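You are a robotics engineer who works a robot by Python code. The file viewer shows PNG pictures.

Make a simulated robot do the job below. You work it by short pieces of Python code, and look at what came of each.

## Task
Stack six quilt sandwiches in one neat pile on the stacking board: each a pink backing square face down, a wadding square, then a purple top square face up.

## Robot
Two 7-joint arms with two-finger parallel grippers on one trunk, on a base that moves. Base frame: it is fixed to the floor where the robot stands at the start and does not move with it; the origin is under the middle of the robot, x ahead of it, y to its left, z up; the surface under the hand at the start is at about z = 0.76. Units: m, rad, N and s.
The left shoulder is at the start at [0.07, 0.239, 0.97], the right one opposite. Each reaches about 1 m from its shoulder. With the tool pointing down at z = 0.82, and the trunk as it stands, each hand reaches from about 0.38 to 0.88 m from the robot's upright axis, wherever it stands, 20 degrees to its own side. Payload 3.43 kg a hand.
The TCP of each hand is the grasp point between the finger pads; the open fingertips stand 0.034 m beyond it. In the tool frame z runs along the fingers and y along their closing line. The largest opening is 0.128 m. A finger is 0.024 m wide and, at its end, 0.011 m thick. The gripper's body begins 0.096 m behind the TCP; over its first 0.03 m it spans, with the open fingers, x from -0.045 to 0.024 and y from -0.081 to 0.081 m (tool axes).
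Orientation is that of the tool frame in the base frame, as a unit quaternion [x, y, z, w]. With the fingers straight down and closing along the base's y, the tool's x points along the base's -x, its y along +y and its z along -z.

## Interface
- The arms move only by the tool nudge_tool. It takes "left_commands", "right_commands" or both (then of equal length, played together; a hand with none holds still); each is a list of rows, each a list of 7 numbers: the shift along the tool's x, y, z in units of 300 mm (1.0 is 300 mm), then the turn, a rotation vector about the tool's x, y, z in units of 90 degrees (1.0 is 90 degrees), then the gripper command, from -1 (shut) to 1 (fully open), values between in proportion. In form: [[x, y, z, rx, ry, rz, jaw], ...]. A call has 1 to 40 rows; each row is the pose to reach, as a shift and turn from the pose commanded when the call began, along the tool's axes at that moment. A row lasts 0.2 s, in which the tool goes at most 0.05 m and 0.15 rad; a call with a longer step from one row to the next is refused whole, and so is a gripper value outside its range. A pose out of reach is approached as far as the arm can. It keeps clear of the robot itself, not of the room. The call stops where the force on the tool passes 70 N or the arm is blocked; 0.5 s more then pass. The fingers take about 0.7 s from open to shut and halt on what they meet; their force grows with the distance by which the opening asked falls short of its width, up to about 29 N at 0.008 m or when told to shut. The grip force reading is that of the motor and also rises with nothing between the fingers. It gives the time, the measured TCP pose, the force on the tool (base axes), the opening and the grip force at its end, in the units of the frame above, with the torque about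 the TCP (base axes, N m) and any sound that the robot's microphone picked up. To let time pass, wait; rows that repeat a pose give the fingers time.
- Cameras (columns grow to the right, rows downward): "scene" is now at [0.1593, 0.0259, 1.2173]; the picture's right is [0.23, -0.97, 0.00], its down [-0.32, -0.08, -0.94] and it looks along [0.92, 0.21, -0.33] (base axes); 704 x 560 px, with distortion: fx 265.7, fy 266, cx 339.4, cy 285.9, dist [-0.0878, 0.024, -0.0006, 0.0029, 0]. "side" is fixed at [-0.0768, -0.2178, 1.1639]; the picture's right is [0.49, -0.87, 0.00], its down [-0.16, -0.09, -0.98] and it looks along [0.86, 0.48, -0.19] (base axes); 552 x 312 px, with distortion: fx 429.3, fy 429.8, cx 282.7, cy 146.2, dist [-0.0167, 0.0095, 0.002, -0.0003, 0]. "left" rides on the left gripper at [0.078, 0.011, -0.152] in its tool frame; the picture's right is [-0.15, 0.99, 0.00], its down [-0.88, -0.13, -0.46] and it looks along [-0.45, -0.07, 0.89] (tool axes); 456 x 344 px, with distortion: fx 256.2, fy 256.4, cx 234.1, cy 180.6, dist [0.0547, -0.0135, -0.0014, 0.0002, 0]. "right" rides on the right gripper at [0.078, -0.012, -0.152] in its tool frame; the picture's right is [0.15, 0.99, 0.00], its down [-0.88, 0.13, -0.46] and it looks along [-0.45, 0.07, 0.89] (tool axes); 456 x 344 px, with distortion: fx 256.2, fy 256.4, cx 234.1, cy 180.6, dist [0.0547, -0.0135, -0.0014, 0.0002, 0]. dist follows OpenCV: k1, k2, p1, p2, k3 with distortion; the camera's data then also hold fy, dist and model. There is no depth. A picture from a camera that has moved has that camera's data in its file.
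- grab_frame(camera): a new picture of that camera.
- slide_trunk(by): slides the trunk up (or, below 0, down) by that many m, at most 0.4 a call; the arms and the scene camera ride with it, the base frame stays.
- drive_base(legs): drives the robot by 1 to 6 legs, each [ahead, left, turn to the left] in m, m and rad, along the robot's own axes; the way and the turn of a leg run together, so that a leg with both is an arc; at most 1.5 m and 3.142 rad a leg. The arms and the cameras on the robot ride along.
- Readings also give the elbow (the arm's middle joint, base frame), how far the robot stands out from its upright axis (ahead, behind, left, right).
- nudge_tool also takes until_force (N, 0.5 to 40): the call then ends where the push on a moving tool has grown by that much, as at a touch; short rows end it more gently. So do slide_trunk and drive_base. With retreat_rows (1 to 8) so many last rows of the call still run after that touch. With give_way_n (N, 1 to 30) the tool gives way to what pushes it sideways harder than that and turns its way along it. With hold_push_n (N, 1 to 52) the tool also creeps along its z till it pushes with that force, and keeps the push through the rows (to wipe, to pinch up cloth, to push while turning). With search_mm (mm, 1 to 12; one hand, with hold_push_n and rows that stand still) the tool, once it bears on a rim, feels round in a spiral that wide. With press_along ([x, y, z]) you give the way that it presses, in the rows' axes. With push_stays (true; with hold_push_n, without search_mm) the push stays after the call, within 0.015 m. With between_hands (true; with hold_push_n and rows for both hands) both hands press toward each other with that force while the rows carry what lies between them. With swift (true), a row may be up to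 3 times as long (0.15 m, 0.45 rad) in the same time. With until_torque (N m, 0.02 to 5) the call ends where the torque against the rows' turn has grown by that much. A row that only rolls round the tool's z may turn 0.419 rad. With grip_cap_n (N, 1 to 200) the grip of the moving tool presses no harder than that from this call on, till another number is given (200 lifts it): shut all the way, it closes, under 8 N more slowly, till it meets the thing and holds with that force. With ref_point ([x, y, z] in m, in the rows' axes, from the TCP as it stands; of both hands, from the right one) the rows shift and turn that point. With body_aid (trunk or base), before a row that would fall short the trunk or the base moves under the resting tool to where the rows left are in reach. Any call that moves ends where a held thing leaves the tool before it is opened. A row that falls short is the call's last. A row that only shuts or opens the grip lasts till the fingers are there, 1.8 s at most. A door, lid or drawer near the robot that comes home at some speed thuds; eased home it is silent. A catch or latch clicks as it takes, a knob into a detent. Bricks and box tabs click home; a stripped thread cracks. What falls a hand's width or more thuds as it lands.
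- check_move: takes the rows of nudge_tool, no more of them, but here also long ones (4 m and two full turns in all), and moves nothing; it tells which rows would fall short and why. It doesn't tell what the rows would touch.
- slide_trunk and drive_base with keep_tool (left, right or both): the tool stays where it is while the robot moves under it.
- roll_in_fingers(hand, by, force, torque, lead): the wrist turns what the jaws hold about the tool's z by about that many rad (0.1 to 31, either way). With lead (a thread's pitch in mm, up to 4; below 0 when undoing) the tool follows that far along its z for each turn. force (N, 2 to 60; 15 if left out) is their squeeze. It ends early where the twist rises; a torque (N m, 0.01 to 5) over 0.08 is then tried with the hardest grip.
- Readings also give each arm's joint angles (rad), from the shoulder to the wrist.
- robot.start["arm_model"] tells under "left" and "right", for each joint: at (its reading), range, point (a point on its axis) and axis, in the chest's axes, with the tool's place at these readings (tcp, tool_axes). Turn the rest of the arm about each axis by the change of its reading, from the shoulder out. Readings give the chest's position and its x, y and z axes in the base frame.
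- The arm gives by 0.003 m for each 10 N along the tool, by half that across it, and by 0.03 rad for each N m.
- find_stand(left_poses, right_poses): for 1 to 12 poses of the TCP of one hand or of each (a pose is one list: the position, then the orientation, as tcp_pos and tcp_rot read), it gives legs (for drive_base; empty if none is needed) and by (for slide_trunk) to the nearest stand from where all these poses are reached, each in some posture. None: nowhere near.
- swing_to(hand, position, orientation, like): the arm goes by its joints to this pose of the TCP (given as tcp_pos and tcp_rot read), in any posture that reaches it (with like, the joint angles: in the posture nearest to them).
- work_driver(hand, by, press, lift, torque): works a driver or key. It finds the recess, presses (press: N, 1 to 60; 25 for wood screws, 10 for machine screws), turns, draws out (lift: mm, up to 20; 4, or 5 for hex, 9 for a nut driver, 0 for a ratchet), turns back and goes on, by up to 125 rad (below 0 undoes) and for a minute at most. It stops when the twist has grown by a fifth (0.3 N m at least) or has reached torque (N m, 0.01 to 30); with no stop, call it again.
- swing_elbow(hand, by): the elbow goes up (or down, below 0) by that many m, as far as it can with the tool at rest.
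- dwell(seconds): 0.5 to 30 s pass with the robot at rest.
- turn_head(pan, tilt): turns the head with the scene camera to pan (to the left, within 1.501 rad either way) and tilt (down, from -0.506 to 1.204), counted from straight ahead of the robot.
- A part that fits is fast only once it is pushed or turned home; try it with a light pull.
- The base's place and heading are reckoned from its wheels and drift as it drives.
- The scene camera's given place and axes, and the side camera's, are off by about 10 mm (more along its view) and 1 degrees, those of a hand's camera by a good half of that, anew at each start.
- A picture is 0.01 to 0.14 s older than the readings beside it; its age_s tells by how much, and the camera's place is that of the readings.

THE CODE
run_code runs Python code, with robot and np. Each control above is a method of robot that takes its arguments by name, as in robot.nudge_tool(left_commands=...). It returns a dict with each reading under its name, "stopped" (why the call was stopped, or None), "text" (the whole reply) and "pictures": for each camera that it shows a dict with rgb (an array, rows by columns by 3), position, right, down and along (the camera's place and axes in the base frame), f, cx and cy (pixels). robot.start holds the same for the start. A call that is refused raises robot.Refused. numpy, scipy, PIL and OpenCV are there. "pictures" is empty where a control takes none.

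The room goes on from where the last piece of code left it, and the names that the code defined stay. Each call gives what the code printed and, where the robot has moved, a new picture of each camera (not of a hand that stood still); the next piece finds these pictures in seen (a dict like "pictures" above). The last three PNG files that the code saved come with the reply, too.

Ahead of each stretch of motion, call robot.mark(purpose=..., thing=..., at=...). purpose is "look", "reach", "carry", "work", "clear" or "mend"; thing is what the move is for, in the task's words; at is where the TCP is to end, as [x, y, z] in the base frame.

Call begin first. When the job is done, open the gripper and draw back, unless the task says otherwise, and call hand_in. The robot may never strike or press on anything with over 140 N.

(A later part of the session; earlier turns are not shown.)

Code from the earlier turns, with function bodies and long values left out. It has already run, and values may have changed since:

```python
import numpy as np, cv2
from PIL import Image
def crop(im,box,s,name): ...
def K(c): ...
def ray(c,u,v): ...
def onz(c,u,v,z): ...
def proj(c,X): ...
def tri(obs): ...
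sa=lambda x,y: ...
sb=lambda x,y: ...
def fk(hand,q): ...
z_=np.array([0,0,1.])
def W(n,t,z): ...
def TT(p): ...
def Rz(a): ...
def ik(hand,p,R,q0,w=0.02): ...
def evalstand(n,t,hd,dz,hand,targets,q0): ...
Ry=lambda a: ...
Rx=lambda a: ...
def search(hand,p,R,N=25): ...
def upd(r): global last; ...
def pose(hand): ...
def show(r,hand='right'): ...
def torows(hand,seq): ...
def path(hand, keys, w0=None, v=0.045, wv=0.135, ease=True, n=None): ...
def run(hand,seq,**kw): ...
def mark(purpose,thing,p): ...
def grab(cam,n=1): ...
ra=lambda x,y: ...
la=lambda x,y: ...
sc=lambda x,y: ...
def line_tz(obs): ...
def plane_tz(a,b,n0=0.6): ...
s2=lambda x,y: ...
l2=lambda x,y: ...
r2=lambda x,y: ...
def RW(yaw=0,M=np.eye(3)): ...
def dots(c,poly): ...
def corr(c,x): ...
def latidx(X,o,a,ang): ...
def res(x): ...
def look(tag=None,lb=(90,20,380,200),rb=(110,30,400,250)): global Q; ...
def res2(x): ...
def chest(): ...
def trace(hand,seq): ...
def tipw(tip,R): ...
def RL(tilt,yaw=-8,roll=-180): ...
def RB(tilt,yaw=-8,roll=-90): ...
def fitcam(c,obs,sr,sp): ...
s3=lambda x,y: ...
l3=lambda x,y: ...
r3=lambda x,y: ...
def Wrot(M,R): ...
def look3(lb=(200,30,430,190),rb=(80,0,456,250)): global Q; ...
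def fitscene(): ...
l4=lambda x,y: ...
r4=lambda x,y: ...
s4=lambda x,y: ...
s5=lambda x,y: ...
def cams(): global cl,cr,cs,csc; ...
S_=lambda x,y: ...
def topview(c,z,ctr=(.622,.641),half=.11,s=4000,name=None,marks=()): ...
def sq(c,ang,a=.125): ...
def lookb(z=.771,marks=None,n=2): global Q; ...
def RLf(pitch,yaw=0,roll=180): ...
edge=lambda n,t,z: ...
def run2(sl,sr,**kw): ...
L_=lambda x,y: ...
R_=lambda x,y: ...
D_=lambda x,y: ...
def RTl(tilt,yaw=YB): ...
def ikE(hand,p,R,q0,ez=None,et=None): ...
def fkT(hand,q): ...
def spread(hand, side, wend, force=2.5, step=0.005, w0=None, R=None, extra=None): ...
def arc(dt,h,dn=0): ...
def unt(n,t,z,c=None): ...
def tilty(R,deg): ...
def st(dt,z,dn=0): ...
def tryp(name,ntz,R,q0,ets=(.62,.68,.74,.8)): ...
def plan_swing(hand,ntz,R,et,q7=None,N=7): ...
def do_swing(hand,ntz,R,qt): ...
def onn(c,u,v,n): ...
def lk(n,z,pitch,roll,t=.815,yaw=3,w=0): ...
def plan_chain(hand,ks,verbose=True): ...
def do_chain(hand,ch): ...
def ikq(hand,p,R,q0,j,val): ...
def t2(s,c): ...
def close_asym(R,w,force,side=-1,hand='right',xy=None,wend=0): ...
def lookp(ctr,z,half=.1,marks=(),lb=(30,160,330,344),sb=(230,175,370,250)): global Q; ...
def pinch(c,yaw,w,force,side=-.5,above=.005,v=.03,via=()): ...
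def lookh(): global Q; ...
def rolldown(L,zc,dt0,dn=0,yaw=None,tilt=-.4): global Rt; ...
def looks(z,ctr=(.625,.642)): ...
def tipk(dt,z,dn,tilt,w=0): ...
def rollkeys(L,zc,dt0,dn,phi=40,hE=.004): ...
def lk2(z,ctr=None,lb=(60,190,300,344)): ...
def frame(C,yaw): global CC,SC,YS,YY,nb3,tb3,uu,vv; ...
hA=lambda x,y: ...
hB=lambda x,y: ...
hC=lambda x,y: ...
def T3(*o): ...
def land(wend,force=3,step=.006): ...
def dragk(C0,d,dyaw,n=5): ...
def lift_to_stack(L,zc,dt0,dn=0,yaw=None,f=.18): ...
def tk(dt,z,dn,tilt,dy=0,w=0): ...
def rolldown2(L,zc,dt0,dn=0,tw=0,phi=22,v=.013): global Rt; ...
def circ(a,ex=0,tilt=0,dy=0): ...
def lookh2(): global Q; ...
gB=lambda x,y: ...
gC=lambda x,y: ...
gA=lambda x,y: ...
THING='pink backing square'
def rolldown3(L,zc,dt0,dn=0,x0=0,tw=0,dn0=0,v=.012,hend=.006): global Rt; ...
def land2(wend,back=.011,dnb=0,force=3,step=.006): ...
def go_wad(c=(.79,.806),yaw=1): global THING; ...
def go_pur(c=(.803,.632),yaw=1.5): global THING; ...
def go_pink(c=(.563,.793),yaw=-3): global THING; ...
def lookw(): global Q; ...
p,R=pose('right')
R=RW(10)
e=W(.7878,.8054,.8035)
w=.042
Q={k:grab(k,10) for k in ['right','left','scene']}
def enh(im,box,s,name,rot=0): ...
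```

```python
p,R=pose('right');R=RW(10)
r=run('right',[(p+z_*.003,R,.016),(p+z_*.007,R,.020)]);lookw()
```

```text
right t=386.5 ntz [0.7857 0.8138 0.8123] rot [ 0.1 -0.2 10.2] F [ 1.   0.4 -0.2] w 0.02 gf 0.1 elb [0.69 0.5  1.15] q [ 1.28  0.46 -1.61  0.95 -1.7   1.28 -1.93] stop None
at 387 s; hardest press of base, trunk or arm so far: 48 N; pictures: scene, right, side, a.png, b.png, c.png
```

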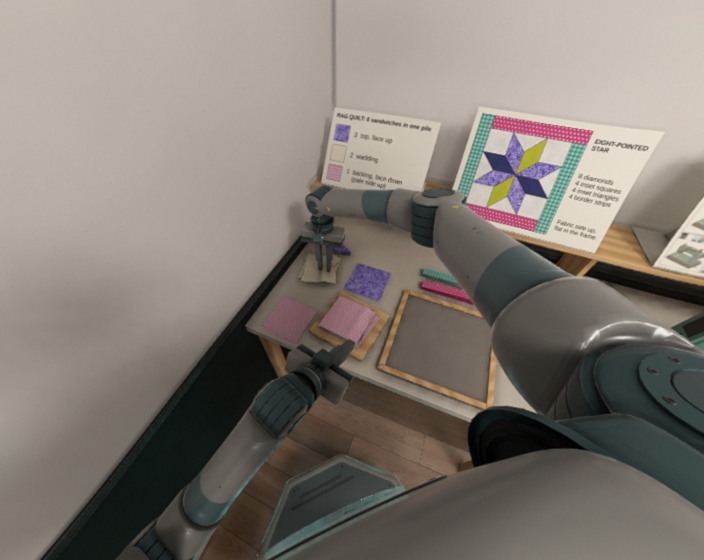

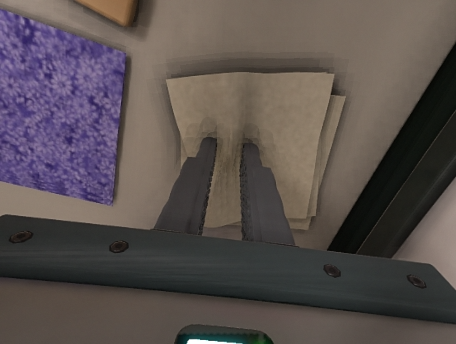

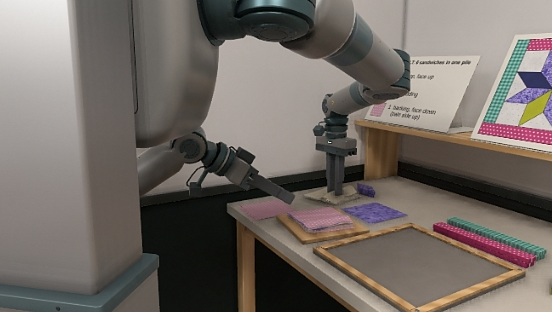

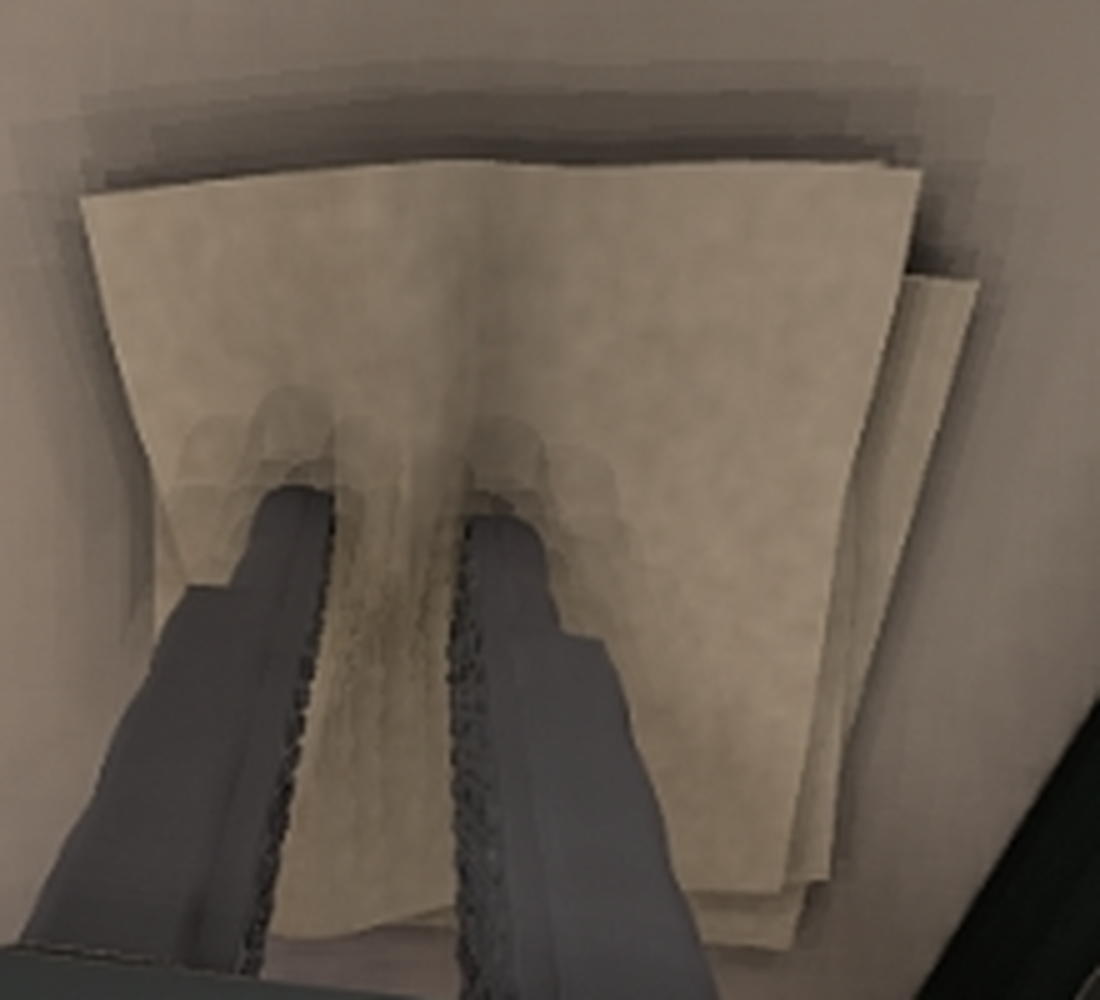

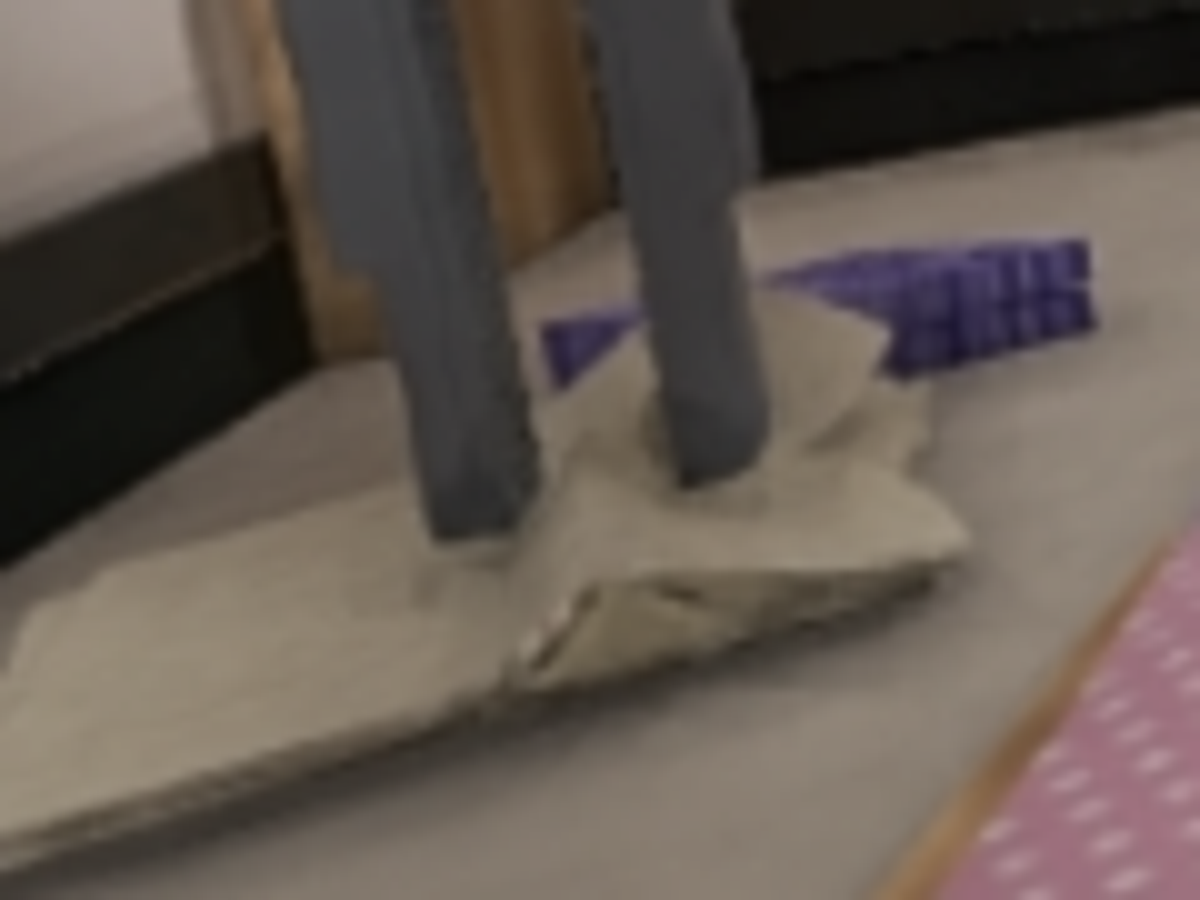

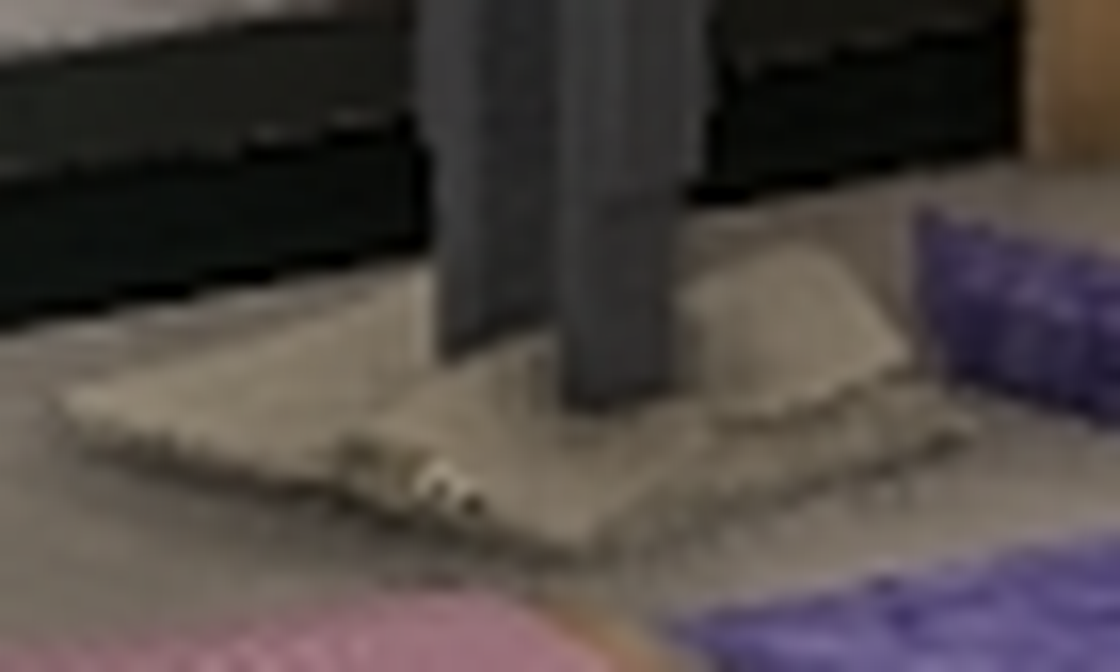

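```python
p,R=pose('right');R=RW(10);e=p-z_*.0015+W(.002,0,0)
r=run('right',[(e,R,.014),(e,R,.008),(e,R,0)])
lookw()
```

```text
right t=392.3 ntz [0.7859 0.8129 0.8108] rot [ 0.1 -0.2  9.9] F [1.5 1.9 2.2] w 0.0077 gf 2.7 elb [0.69 0.5  1.15] q [ 1.28  0.46 -1.61  0.95 -1.69  1.28 -1.93] stop None
at 392 s; hardest press of base, trunk or arm so far: 48 N; pictures: scene, right, side, a.png, b.png, c.png
```

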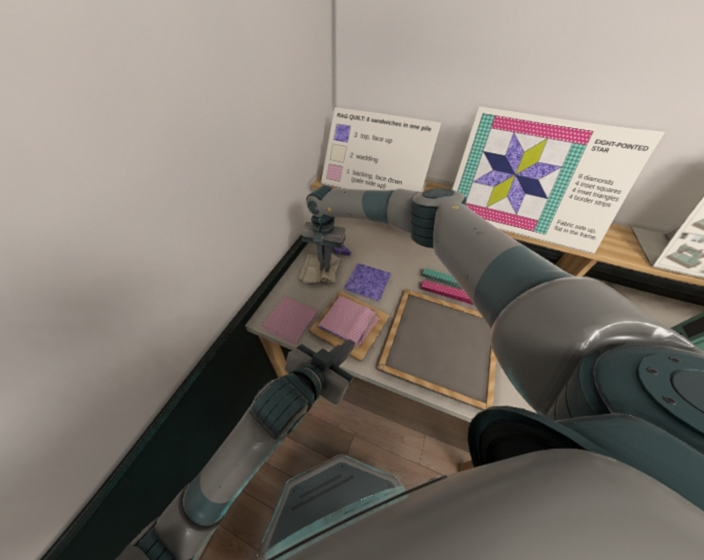

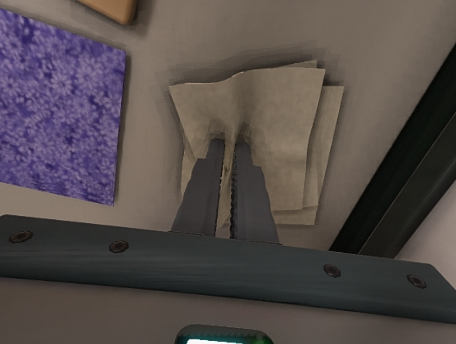

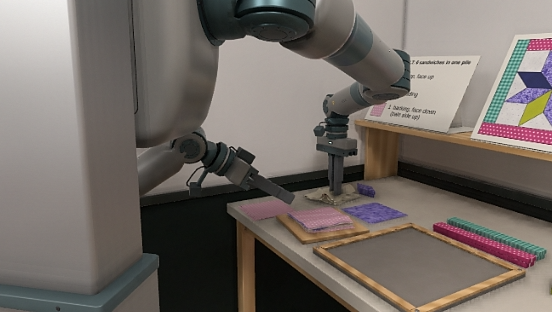

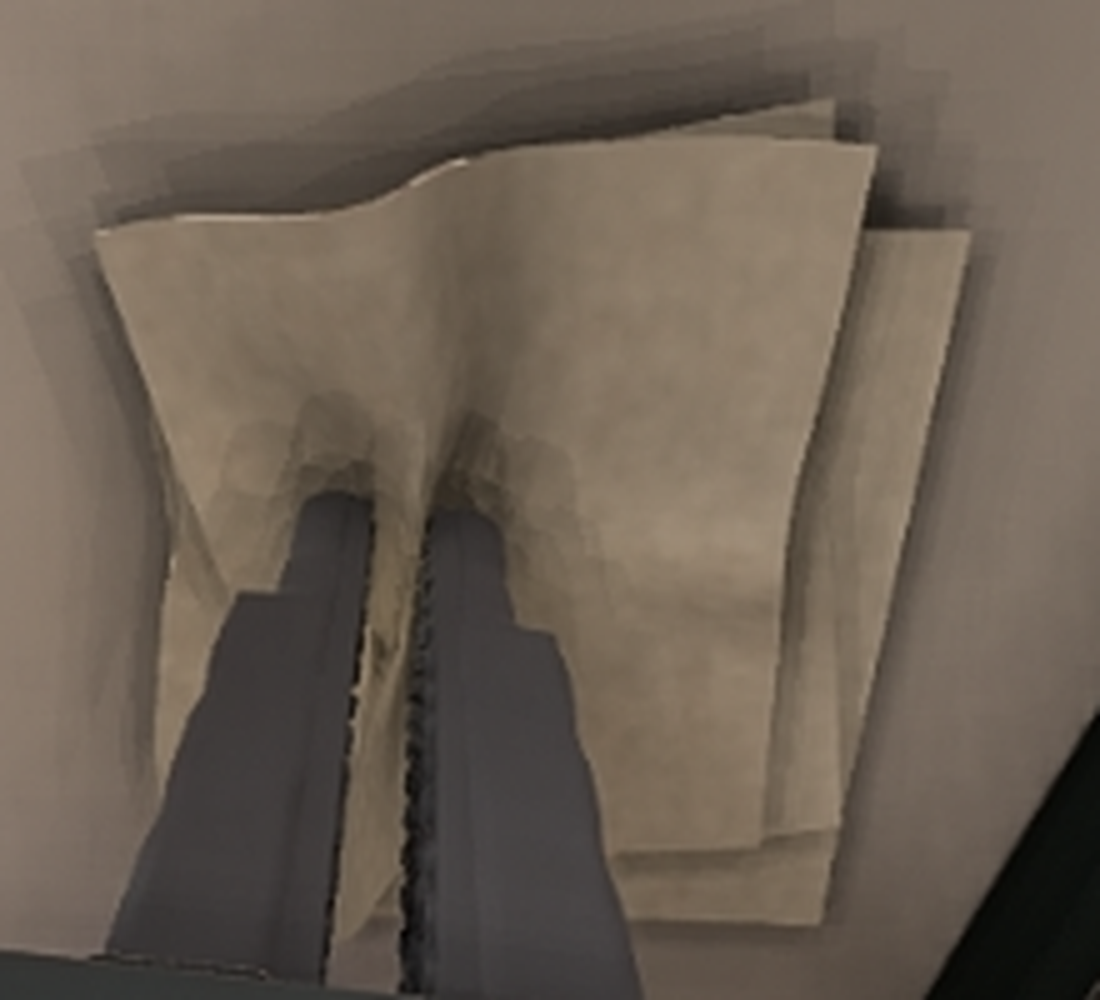

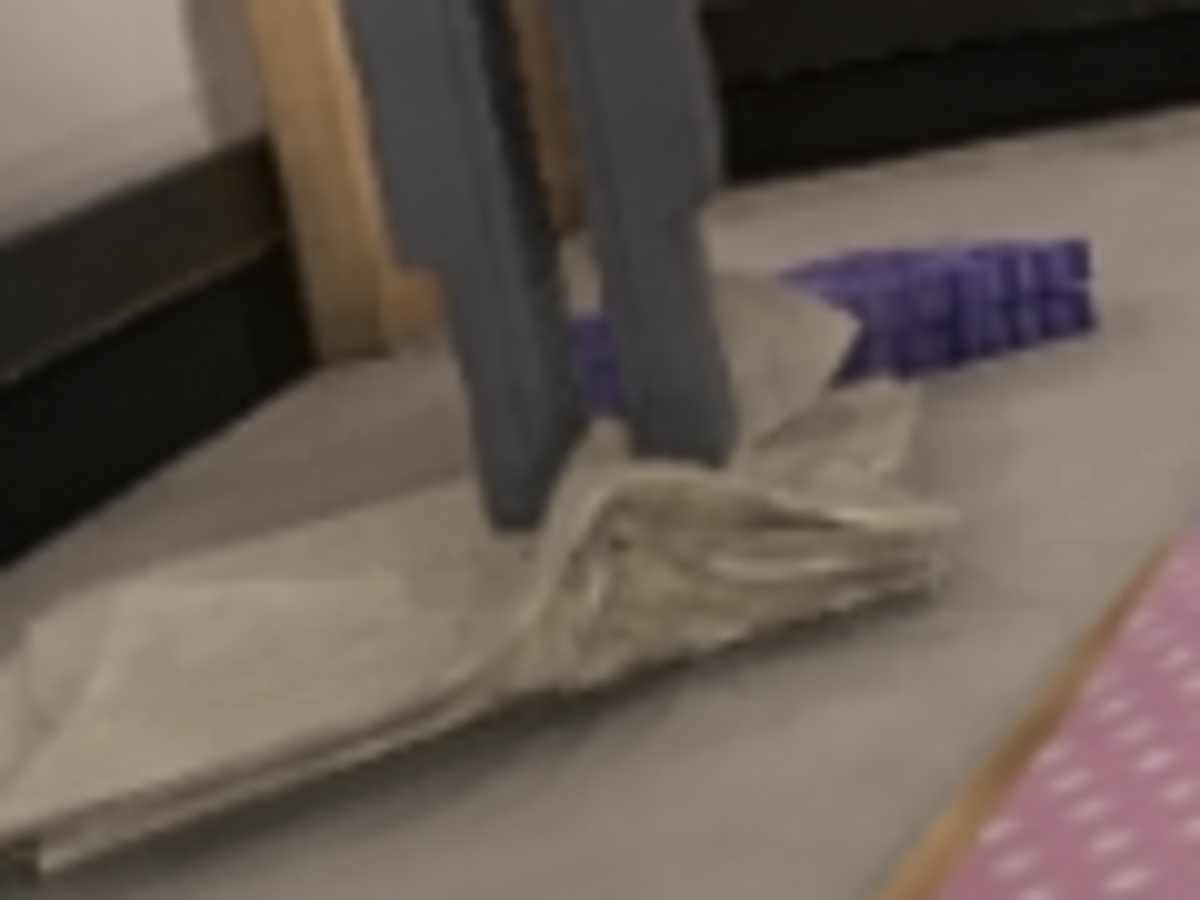

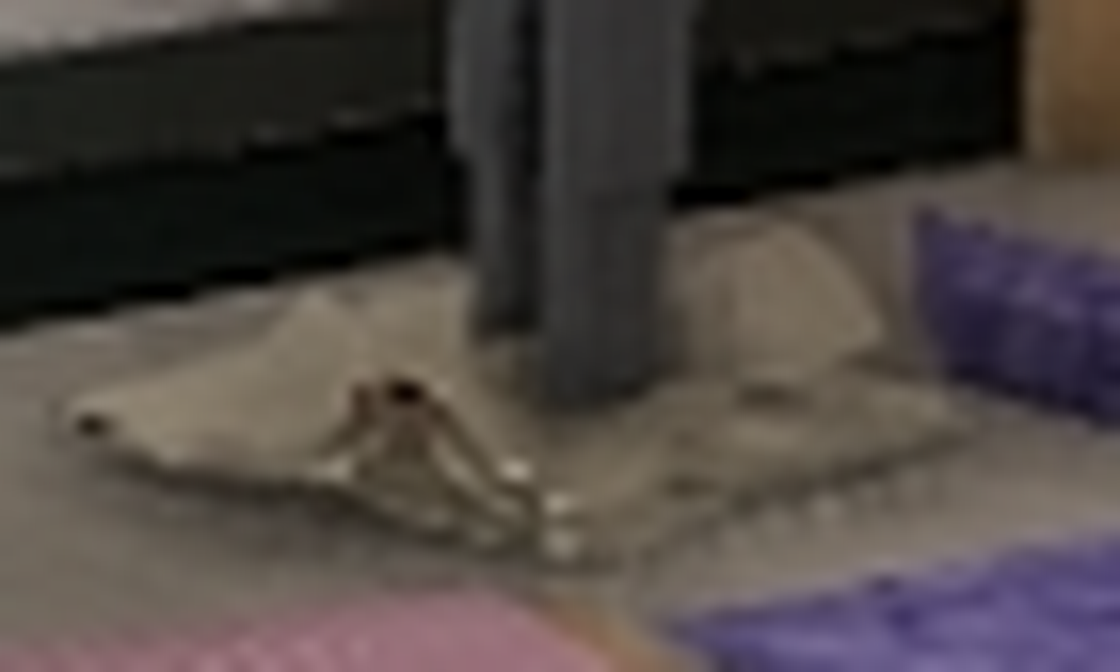

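```python
R=RW(10);mark('mend',THING,W(.788,.798,.803))
r=spread('right',-.6,.050,force=3,step=.005,R=R)
lookp((.787,.82),.771,lb=(0,170,300,344))
```

```text
right t=394.5 ntz [0.7885 0.8001 0.8041] rot [ 0.2  0.3 10. ] F [0.1 0.6 2.6] w 0.0504 gf 0.0 elb [0.7  0.49 1.15] q [ 1.27  0.49 -1.61  0.97 -1.69  1.27 -1.93] stop None
at 395 s; hardest press of base, trunk or arm so far: 48 N; pictures: scene, right, side, a.png, b.png, c.png
```

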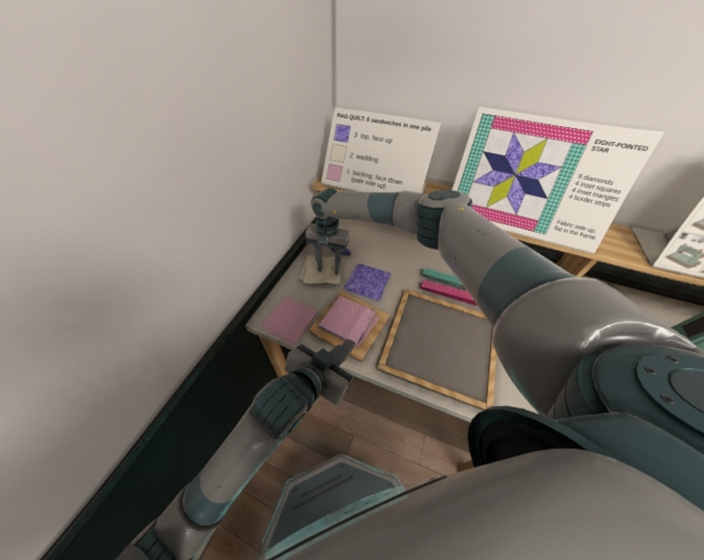

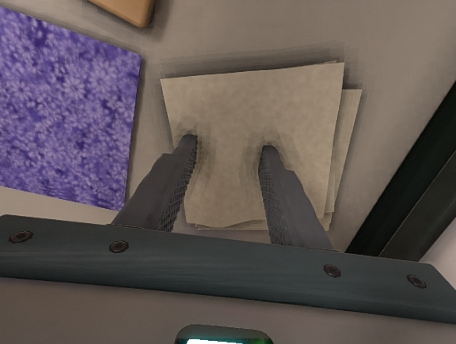

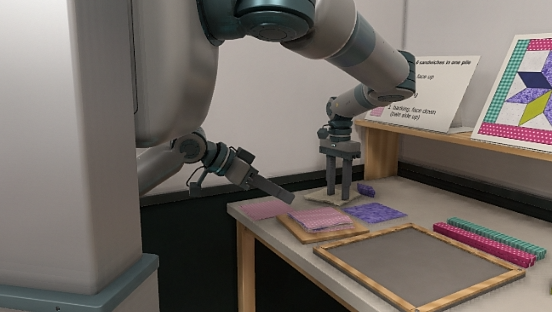

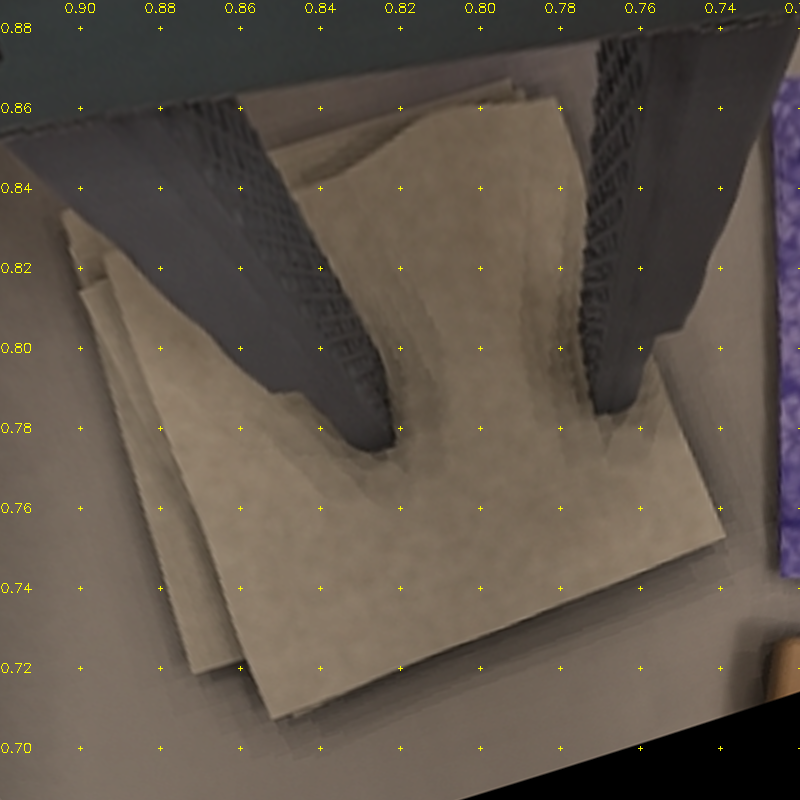

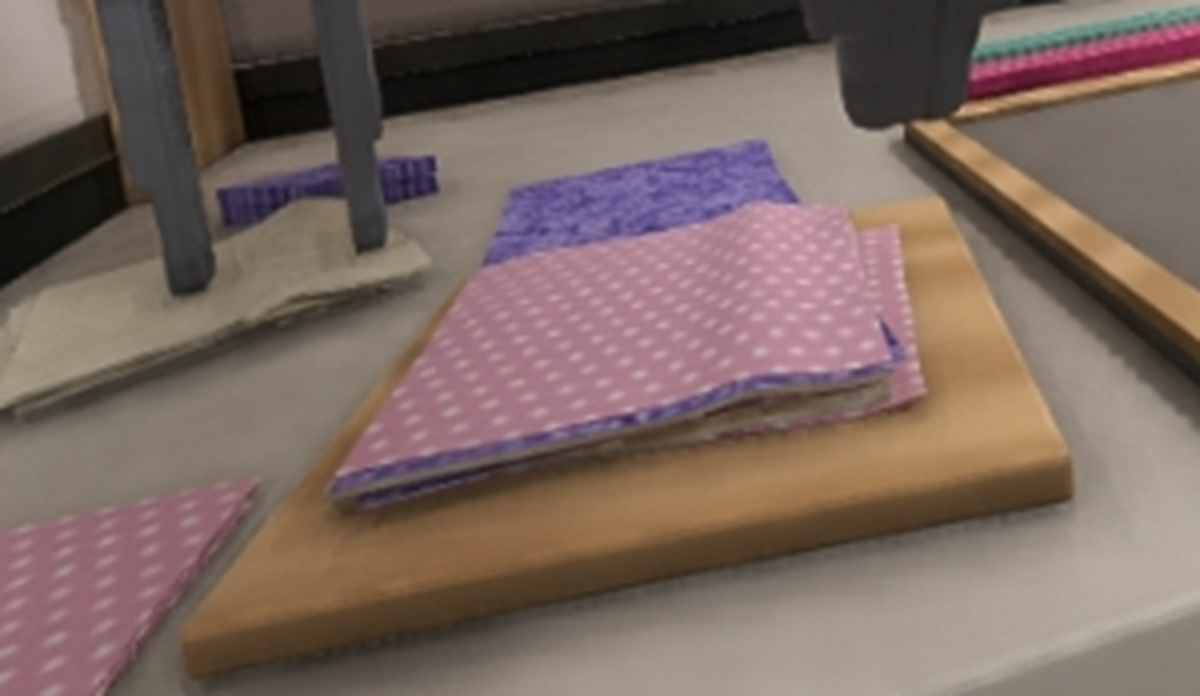

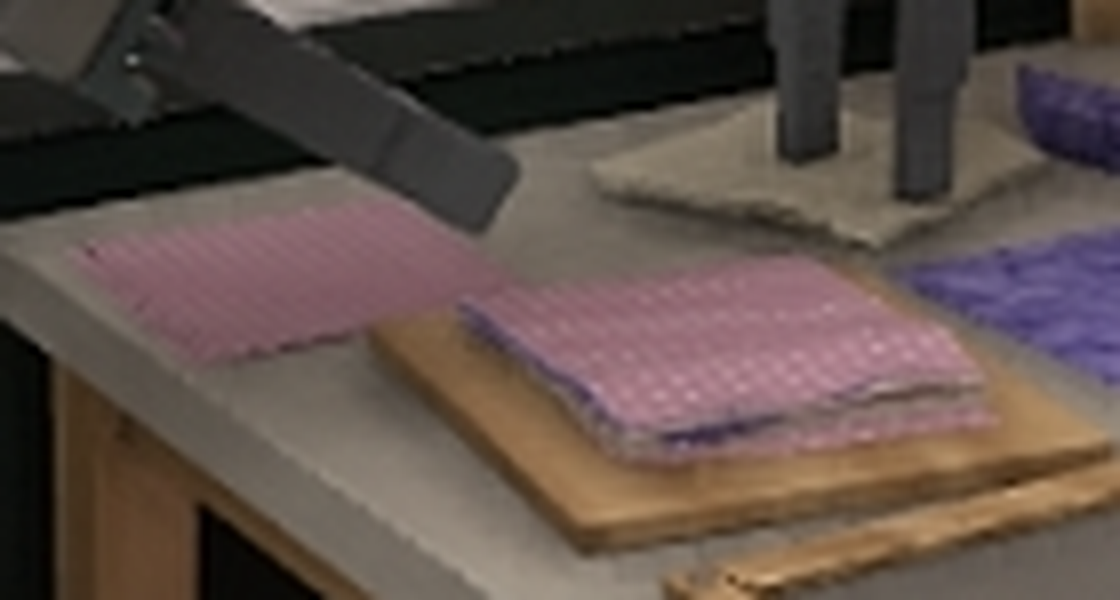

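```python
seq=dragk((.786,.8165),(-.014,-.008),-20.5,n=6);mark('mend',THING,seq[-1][0])
r=run('right',seq,hold_push_n=2.5)
p,R=pose('right');e=W(.772,.832,.826)
r=run('right',path('right',[(p+z_*.014,R,.05),((p+e)/2+z_*.012,RW(-5),.05),(e,RW(0),.05)],v=.02))
lookp((.775,.81),.771,lb=(0,170,300,344))
```

```text
right t=396.5 ntz [0.7705 0.7923 0.8036] rot [  0.4  -0.  -10.1] F [1.1 1.4 2.6] w 0.0504 gf 0.0 elb [0.7  0.47 1.15] q [ 1.26  0.53 -1.61  1.1  -1.73  1.27 -1.49] stop None
right t=397.9 ntz [0.7709 0.8311 0.8271] rot [-0.3  0.4 -0.3] F [-0.6  0.7  0.1] w 0.0502 gf 0.1 elb [0.69 0.51 1.15] q [ 1.3   0.42 -1.6   0.94 -1.69  1.32 -1.73] stop None
at 398 s; hardest press of base, trunk or arm so far: 48 N; pictures: scene, right, side, a.png, b.png, c.png
```

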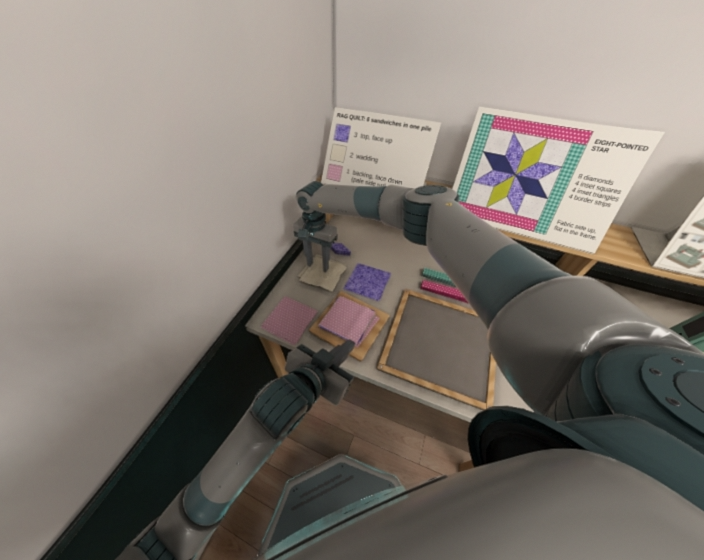

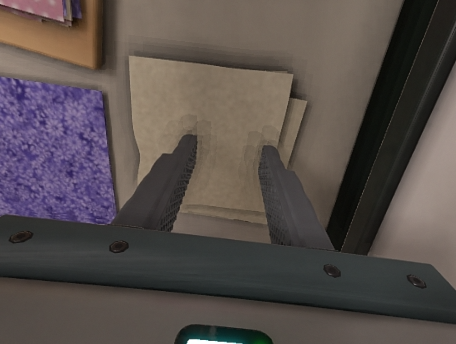

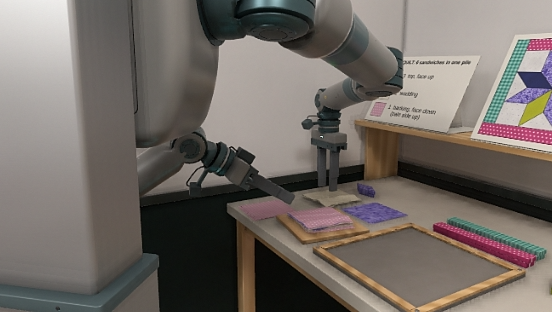

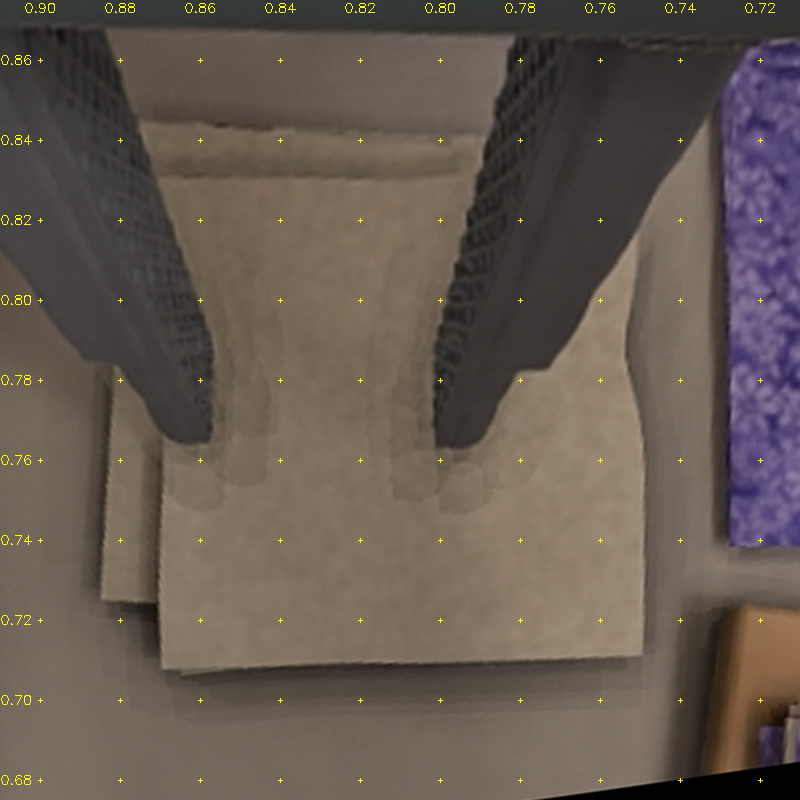

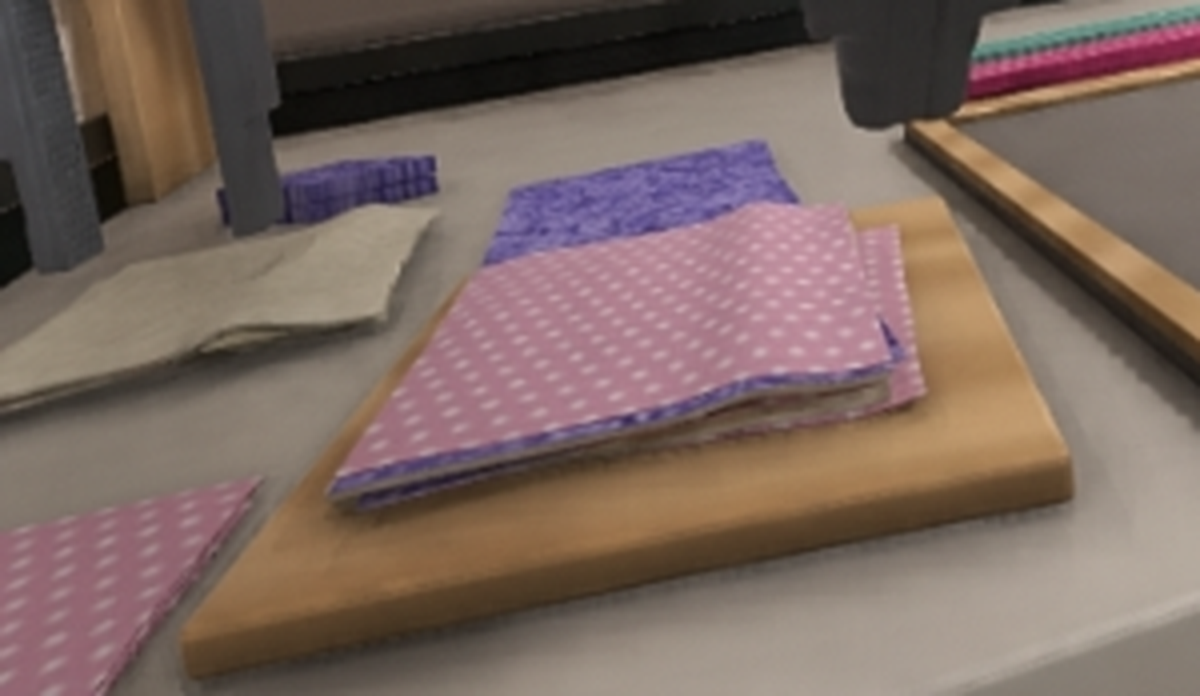

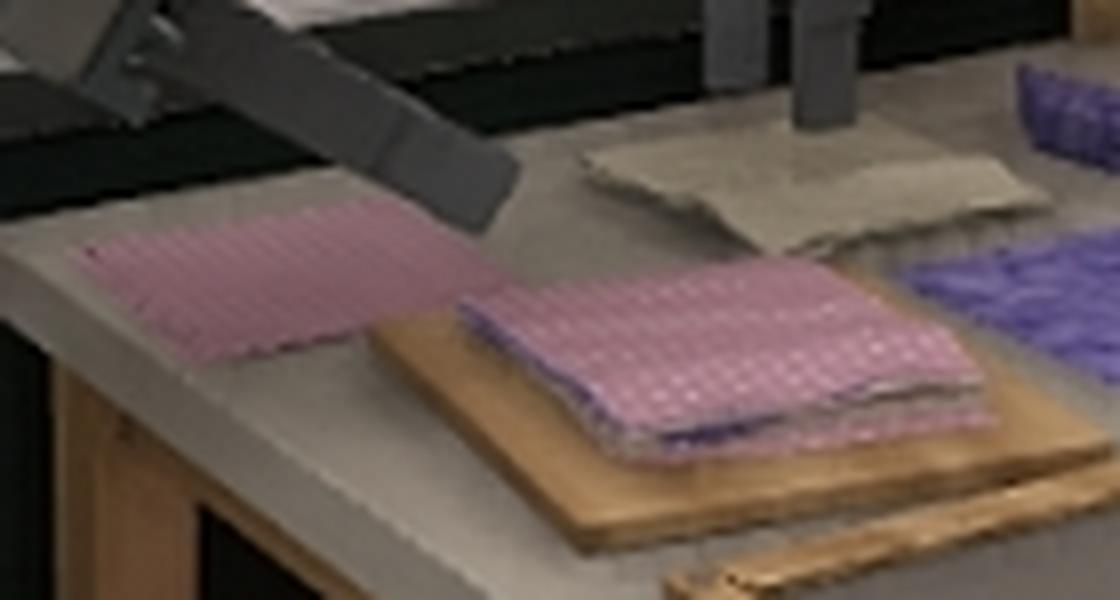

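```python
R=RW(0.5);e=W(.769,.834,.8040);w=.050;mark('reach',THING,e)
r=run('right',path('right',[(e+z_*.005,R,w)],v=.015))
r=run('right',[(e-z_*.006,R,w)],until_force=1.0)
r=close_asym(R,w,1.6,side=.5,xy=e,wend=.022)
lookw()
```

```text
right t=398.8 ntz [0.7692 0.8356 0.8081] rot [-0.  -0.3  0.7] F [ 0.4 -0.8  0.8] w 0.0502 gf 0.1 elb [0.68 0.52 1.15] q [ 1.28  0.4  -1.6   0.9  -1.7   1.28 -1.75] stop None
right t=399.9 ntz [0.7691 0.8346 0.8047] rot [-0.  -0.4  0.7] F [0.7 0.7 1.2] w 0.0502 gf 0.2 elb [0.68 0.52 1.14] q [ 1.27  0.4  -1.6   0.91 -1.71  1.28 -1.75] stop stopped in row 1 (right hand): the force on the tool changed by as much as was asked; the commanded pose now lies on the row's line, as far along as the tool got
right t=401.7 ntz [0.7698 0.8259 0.805 ] rot [0.3 0.2 0.4] F [0.1 1.9 1.3] w 0.0255 gf 0.8 elb [0.68 0.51 1.14] q [ 1.27  0.43 -1.6   0.94 -1.7   1.28 -1.74] stop None
at 402 s; hardest press of base, trunk or arm so far: 48 N; pictures: scene, right, side, a.png, b.png, c.png
```

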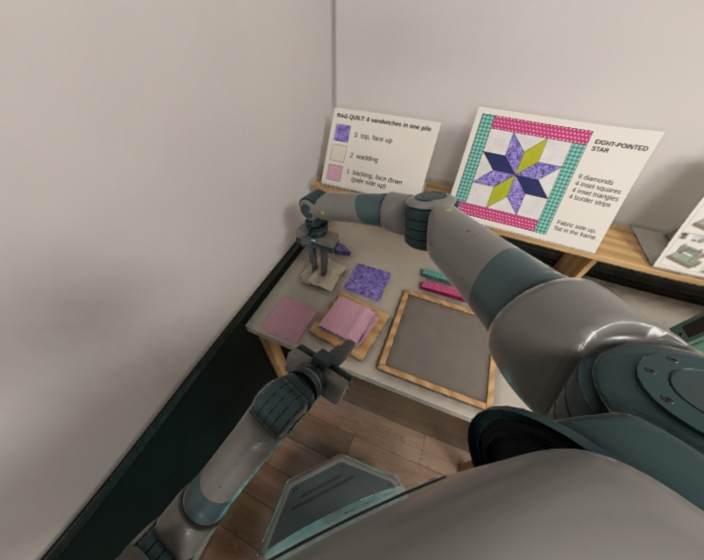

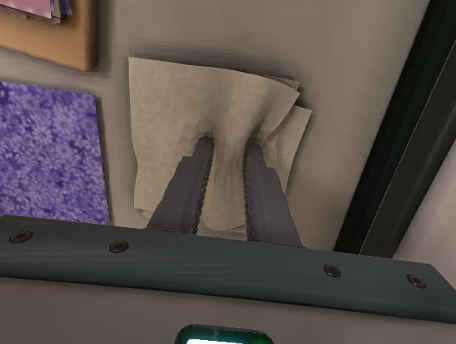

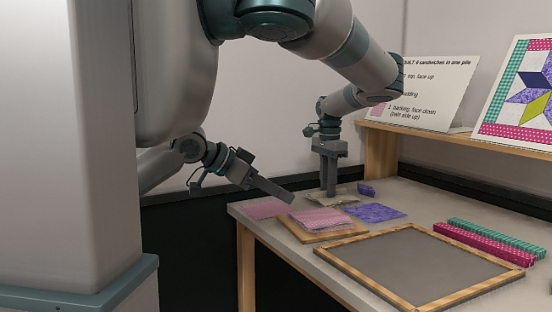

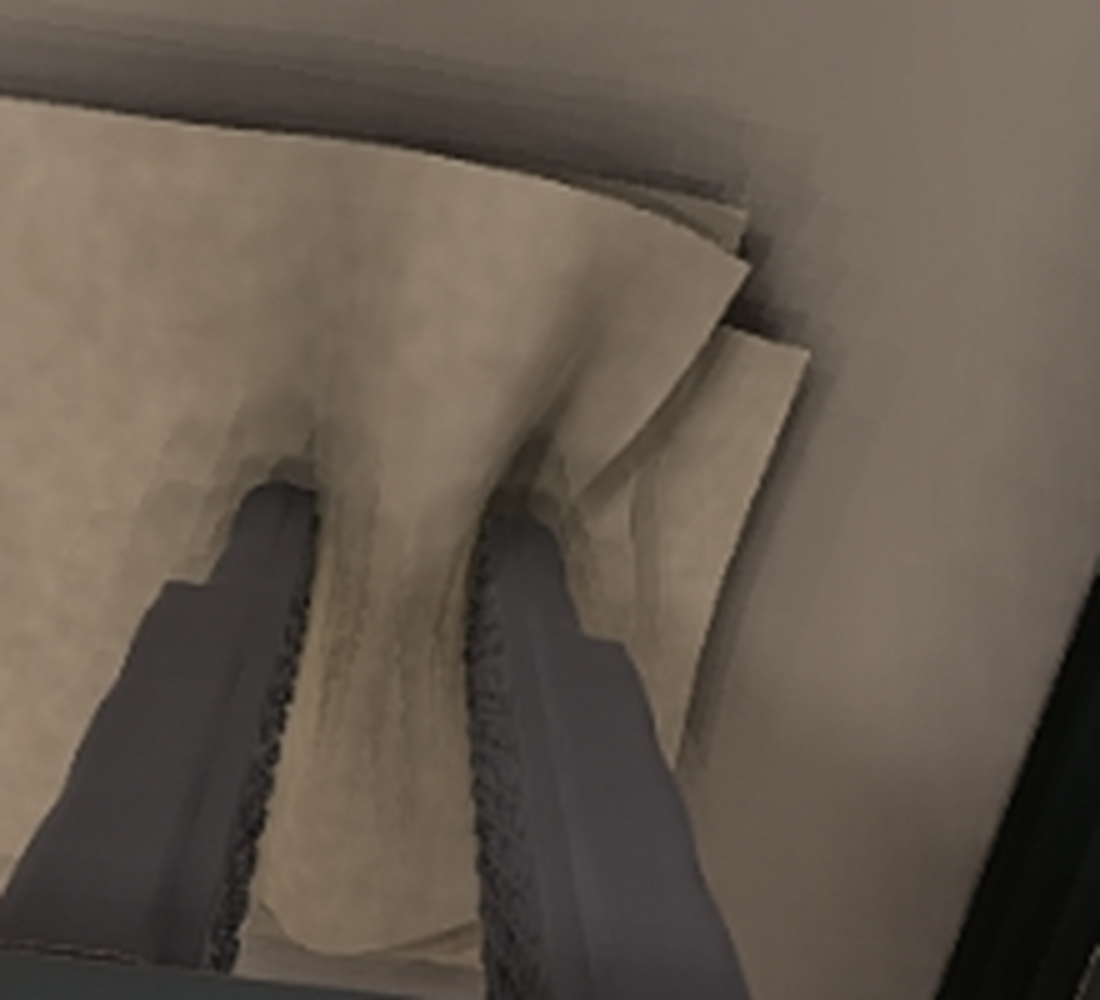

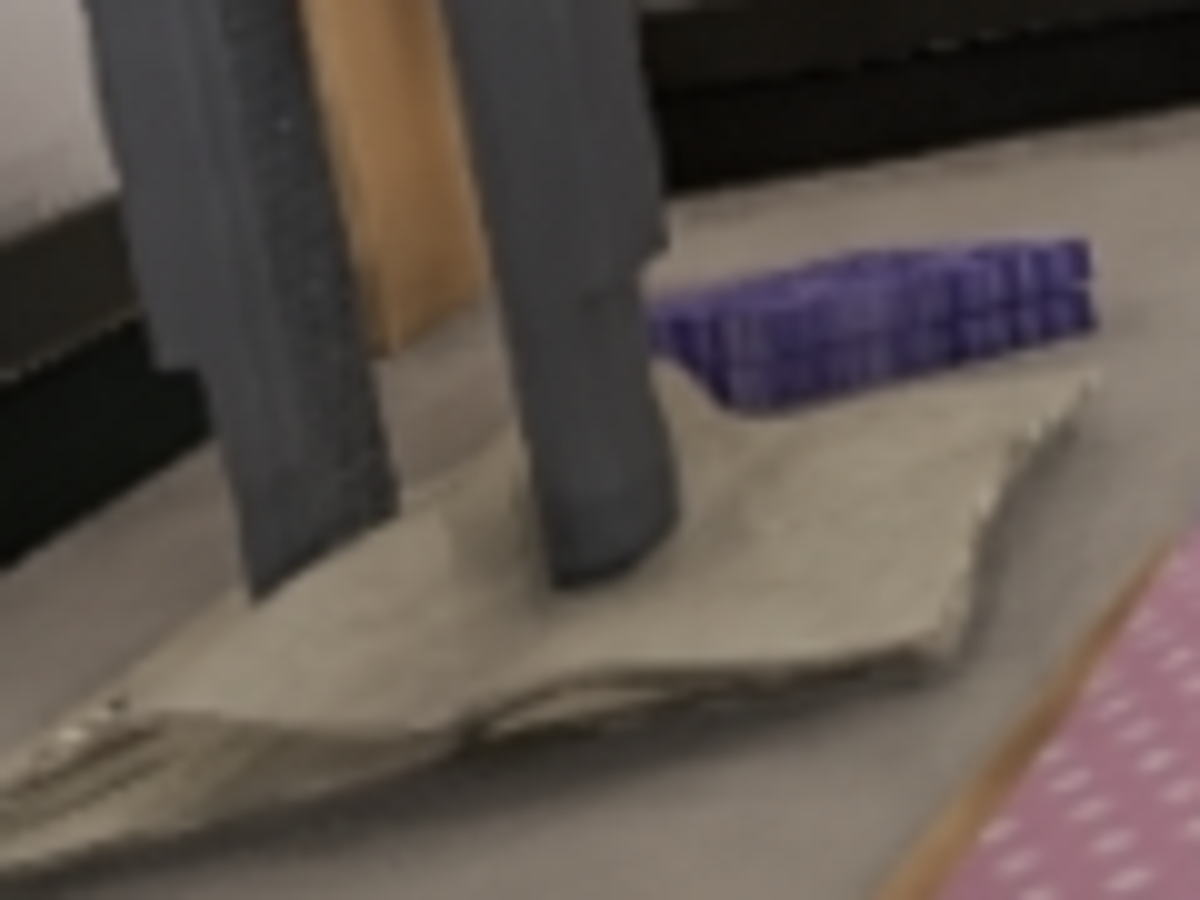

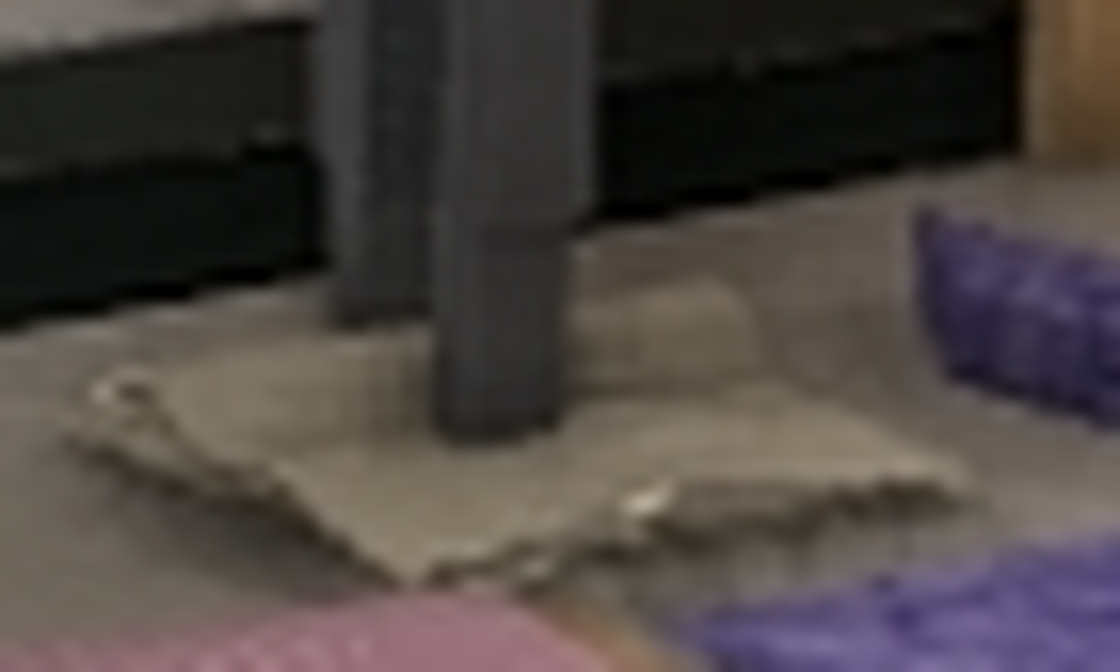

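```python
Q={k:grab(k,12) for k in ['right','left','side']};cams()
enh(Q['right']['rgb'],(235,65,325,205),8,'a.png');enh(Q['left']['rgb'],(0,230,70,280),16,'b.png',180);enh(Q['side']['rgb'],(302,185,332,207),32,'c.png')
```

```text
at 402 s; hardest press of base, trunk or arm so far: 48 N; pictures: a.png, b.png, c.png
```

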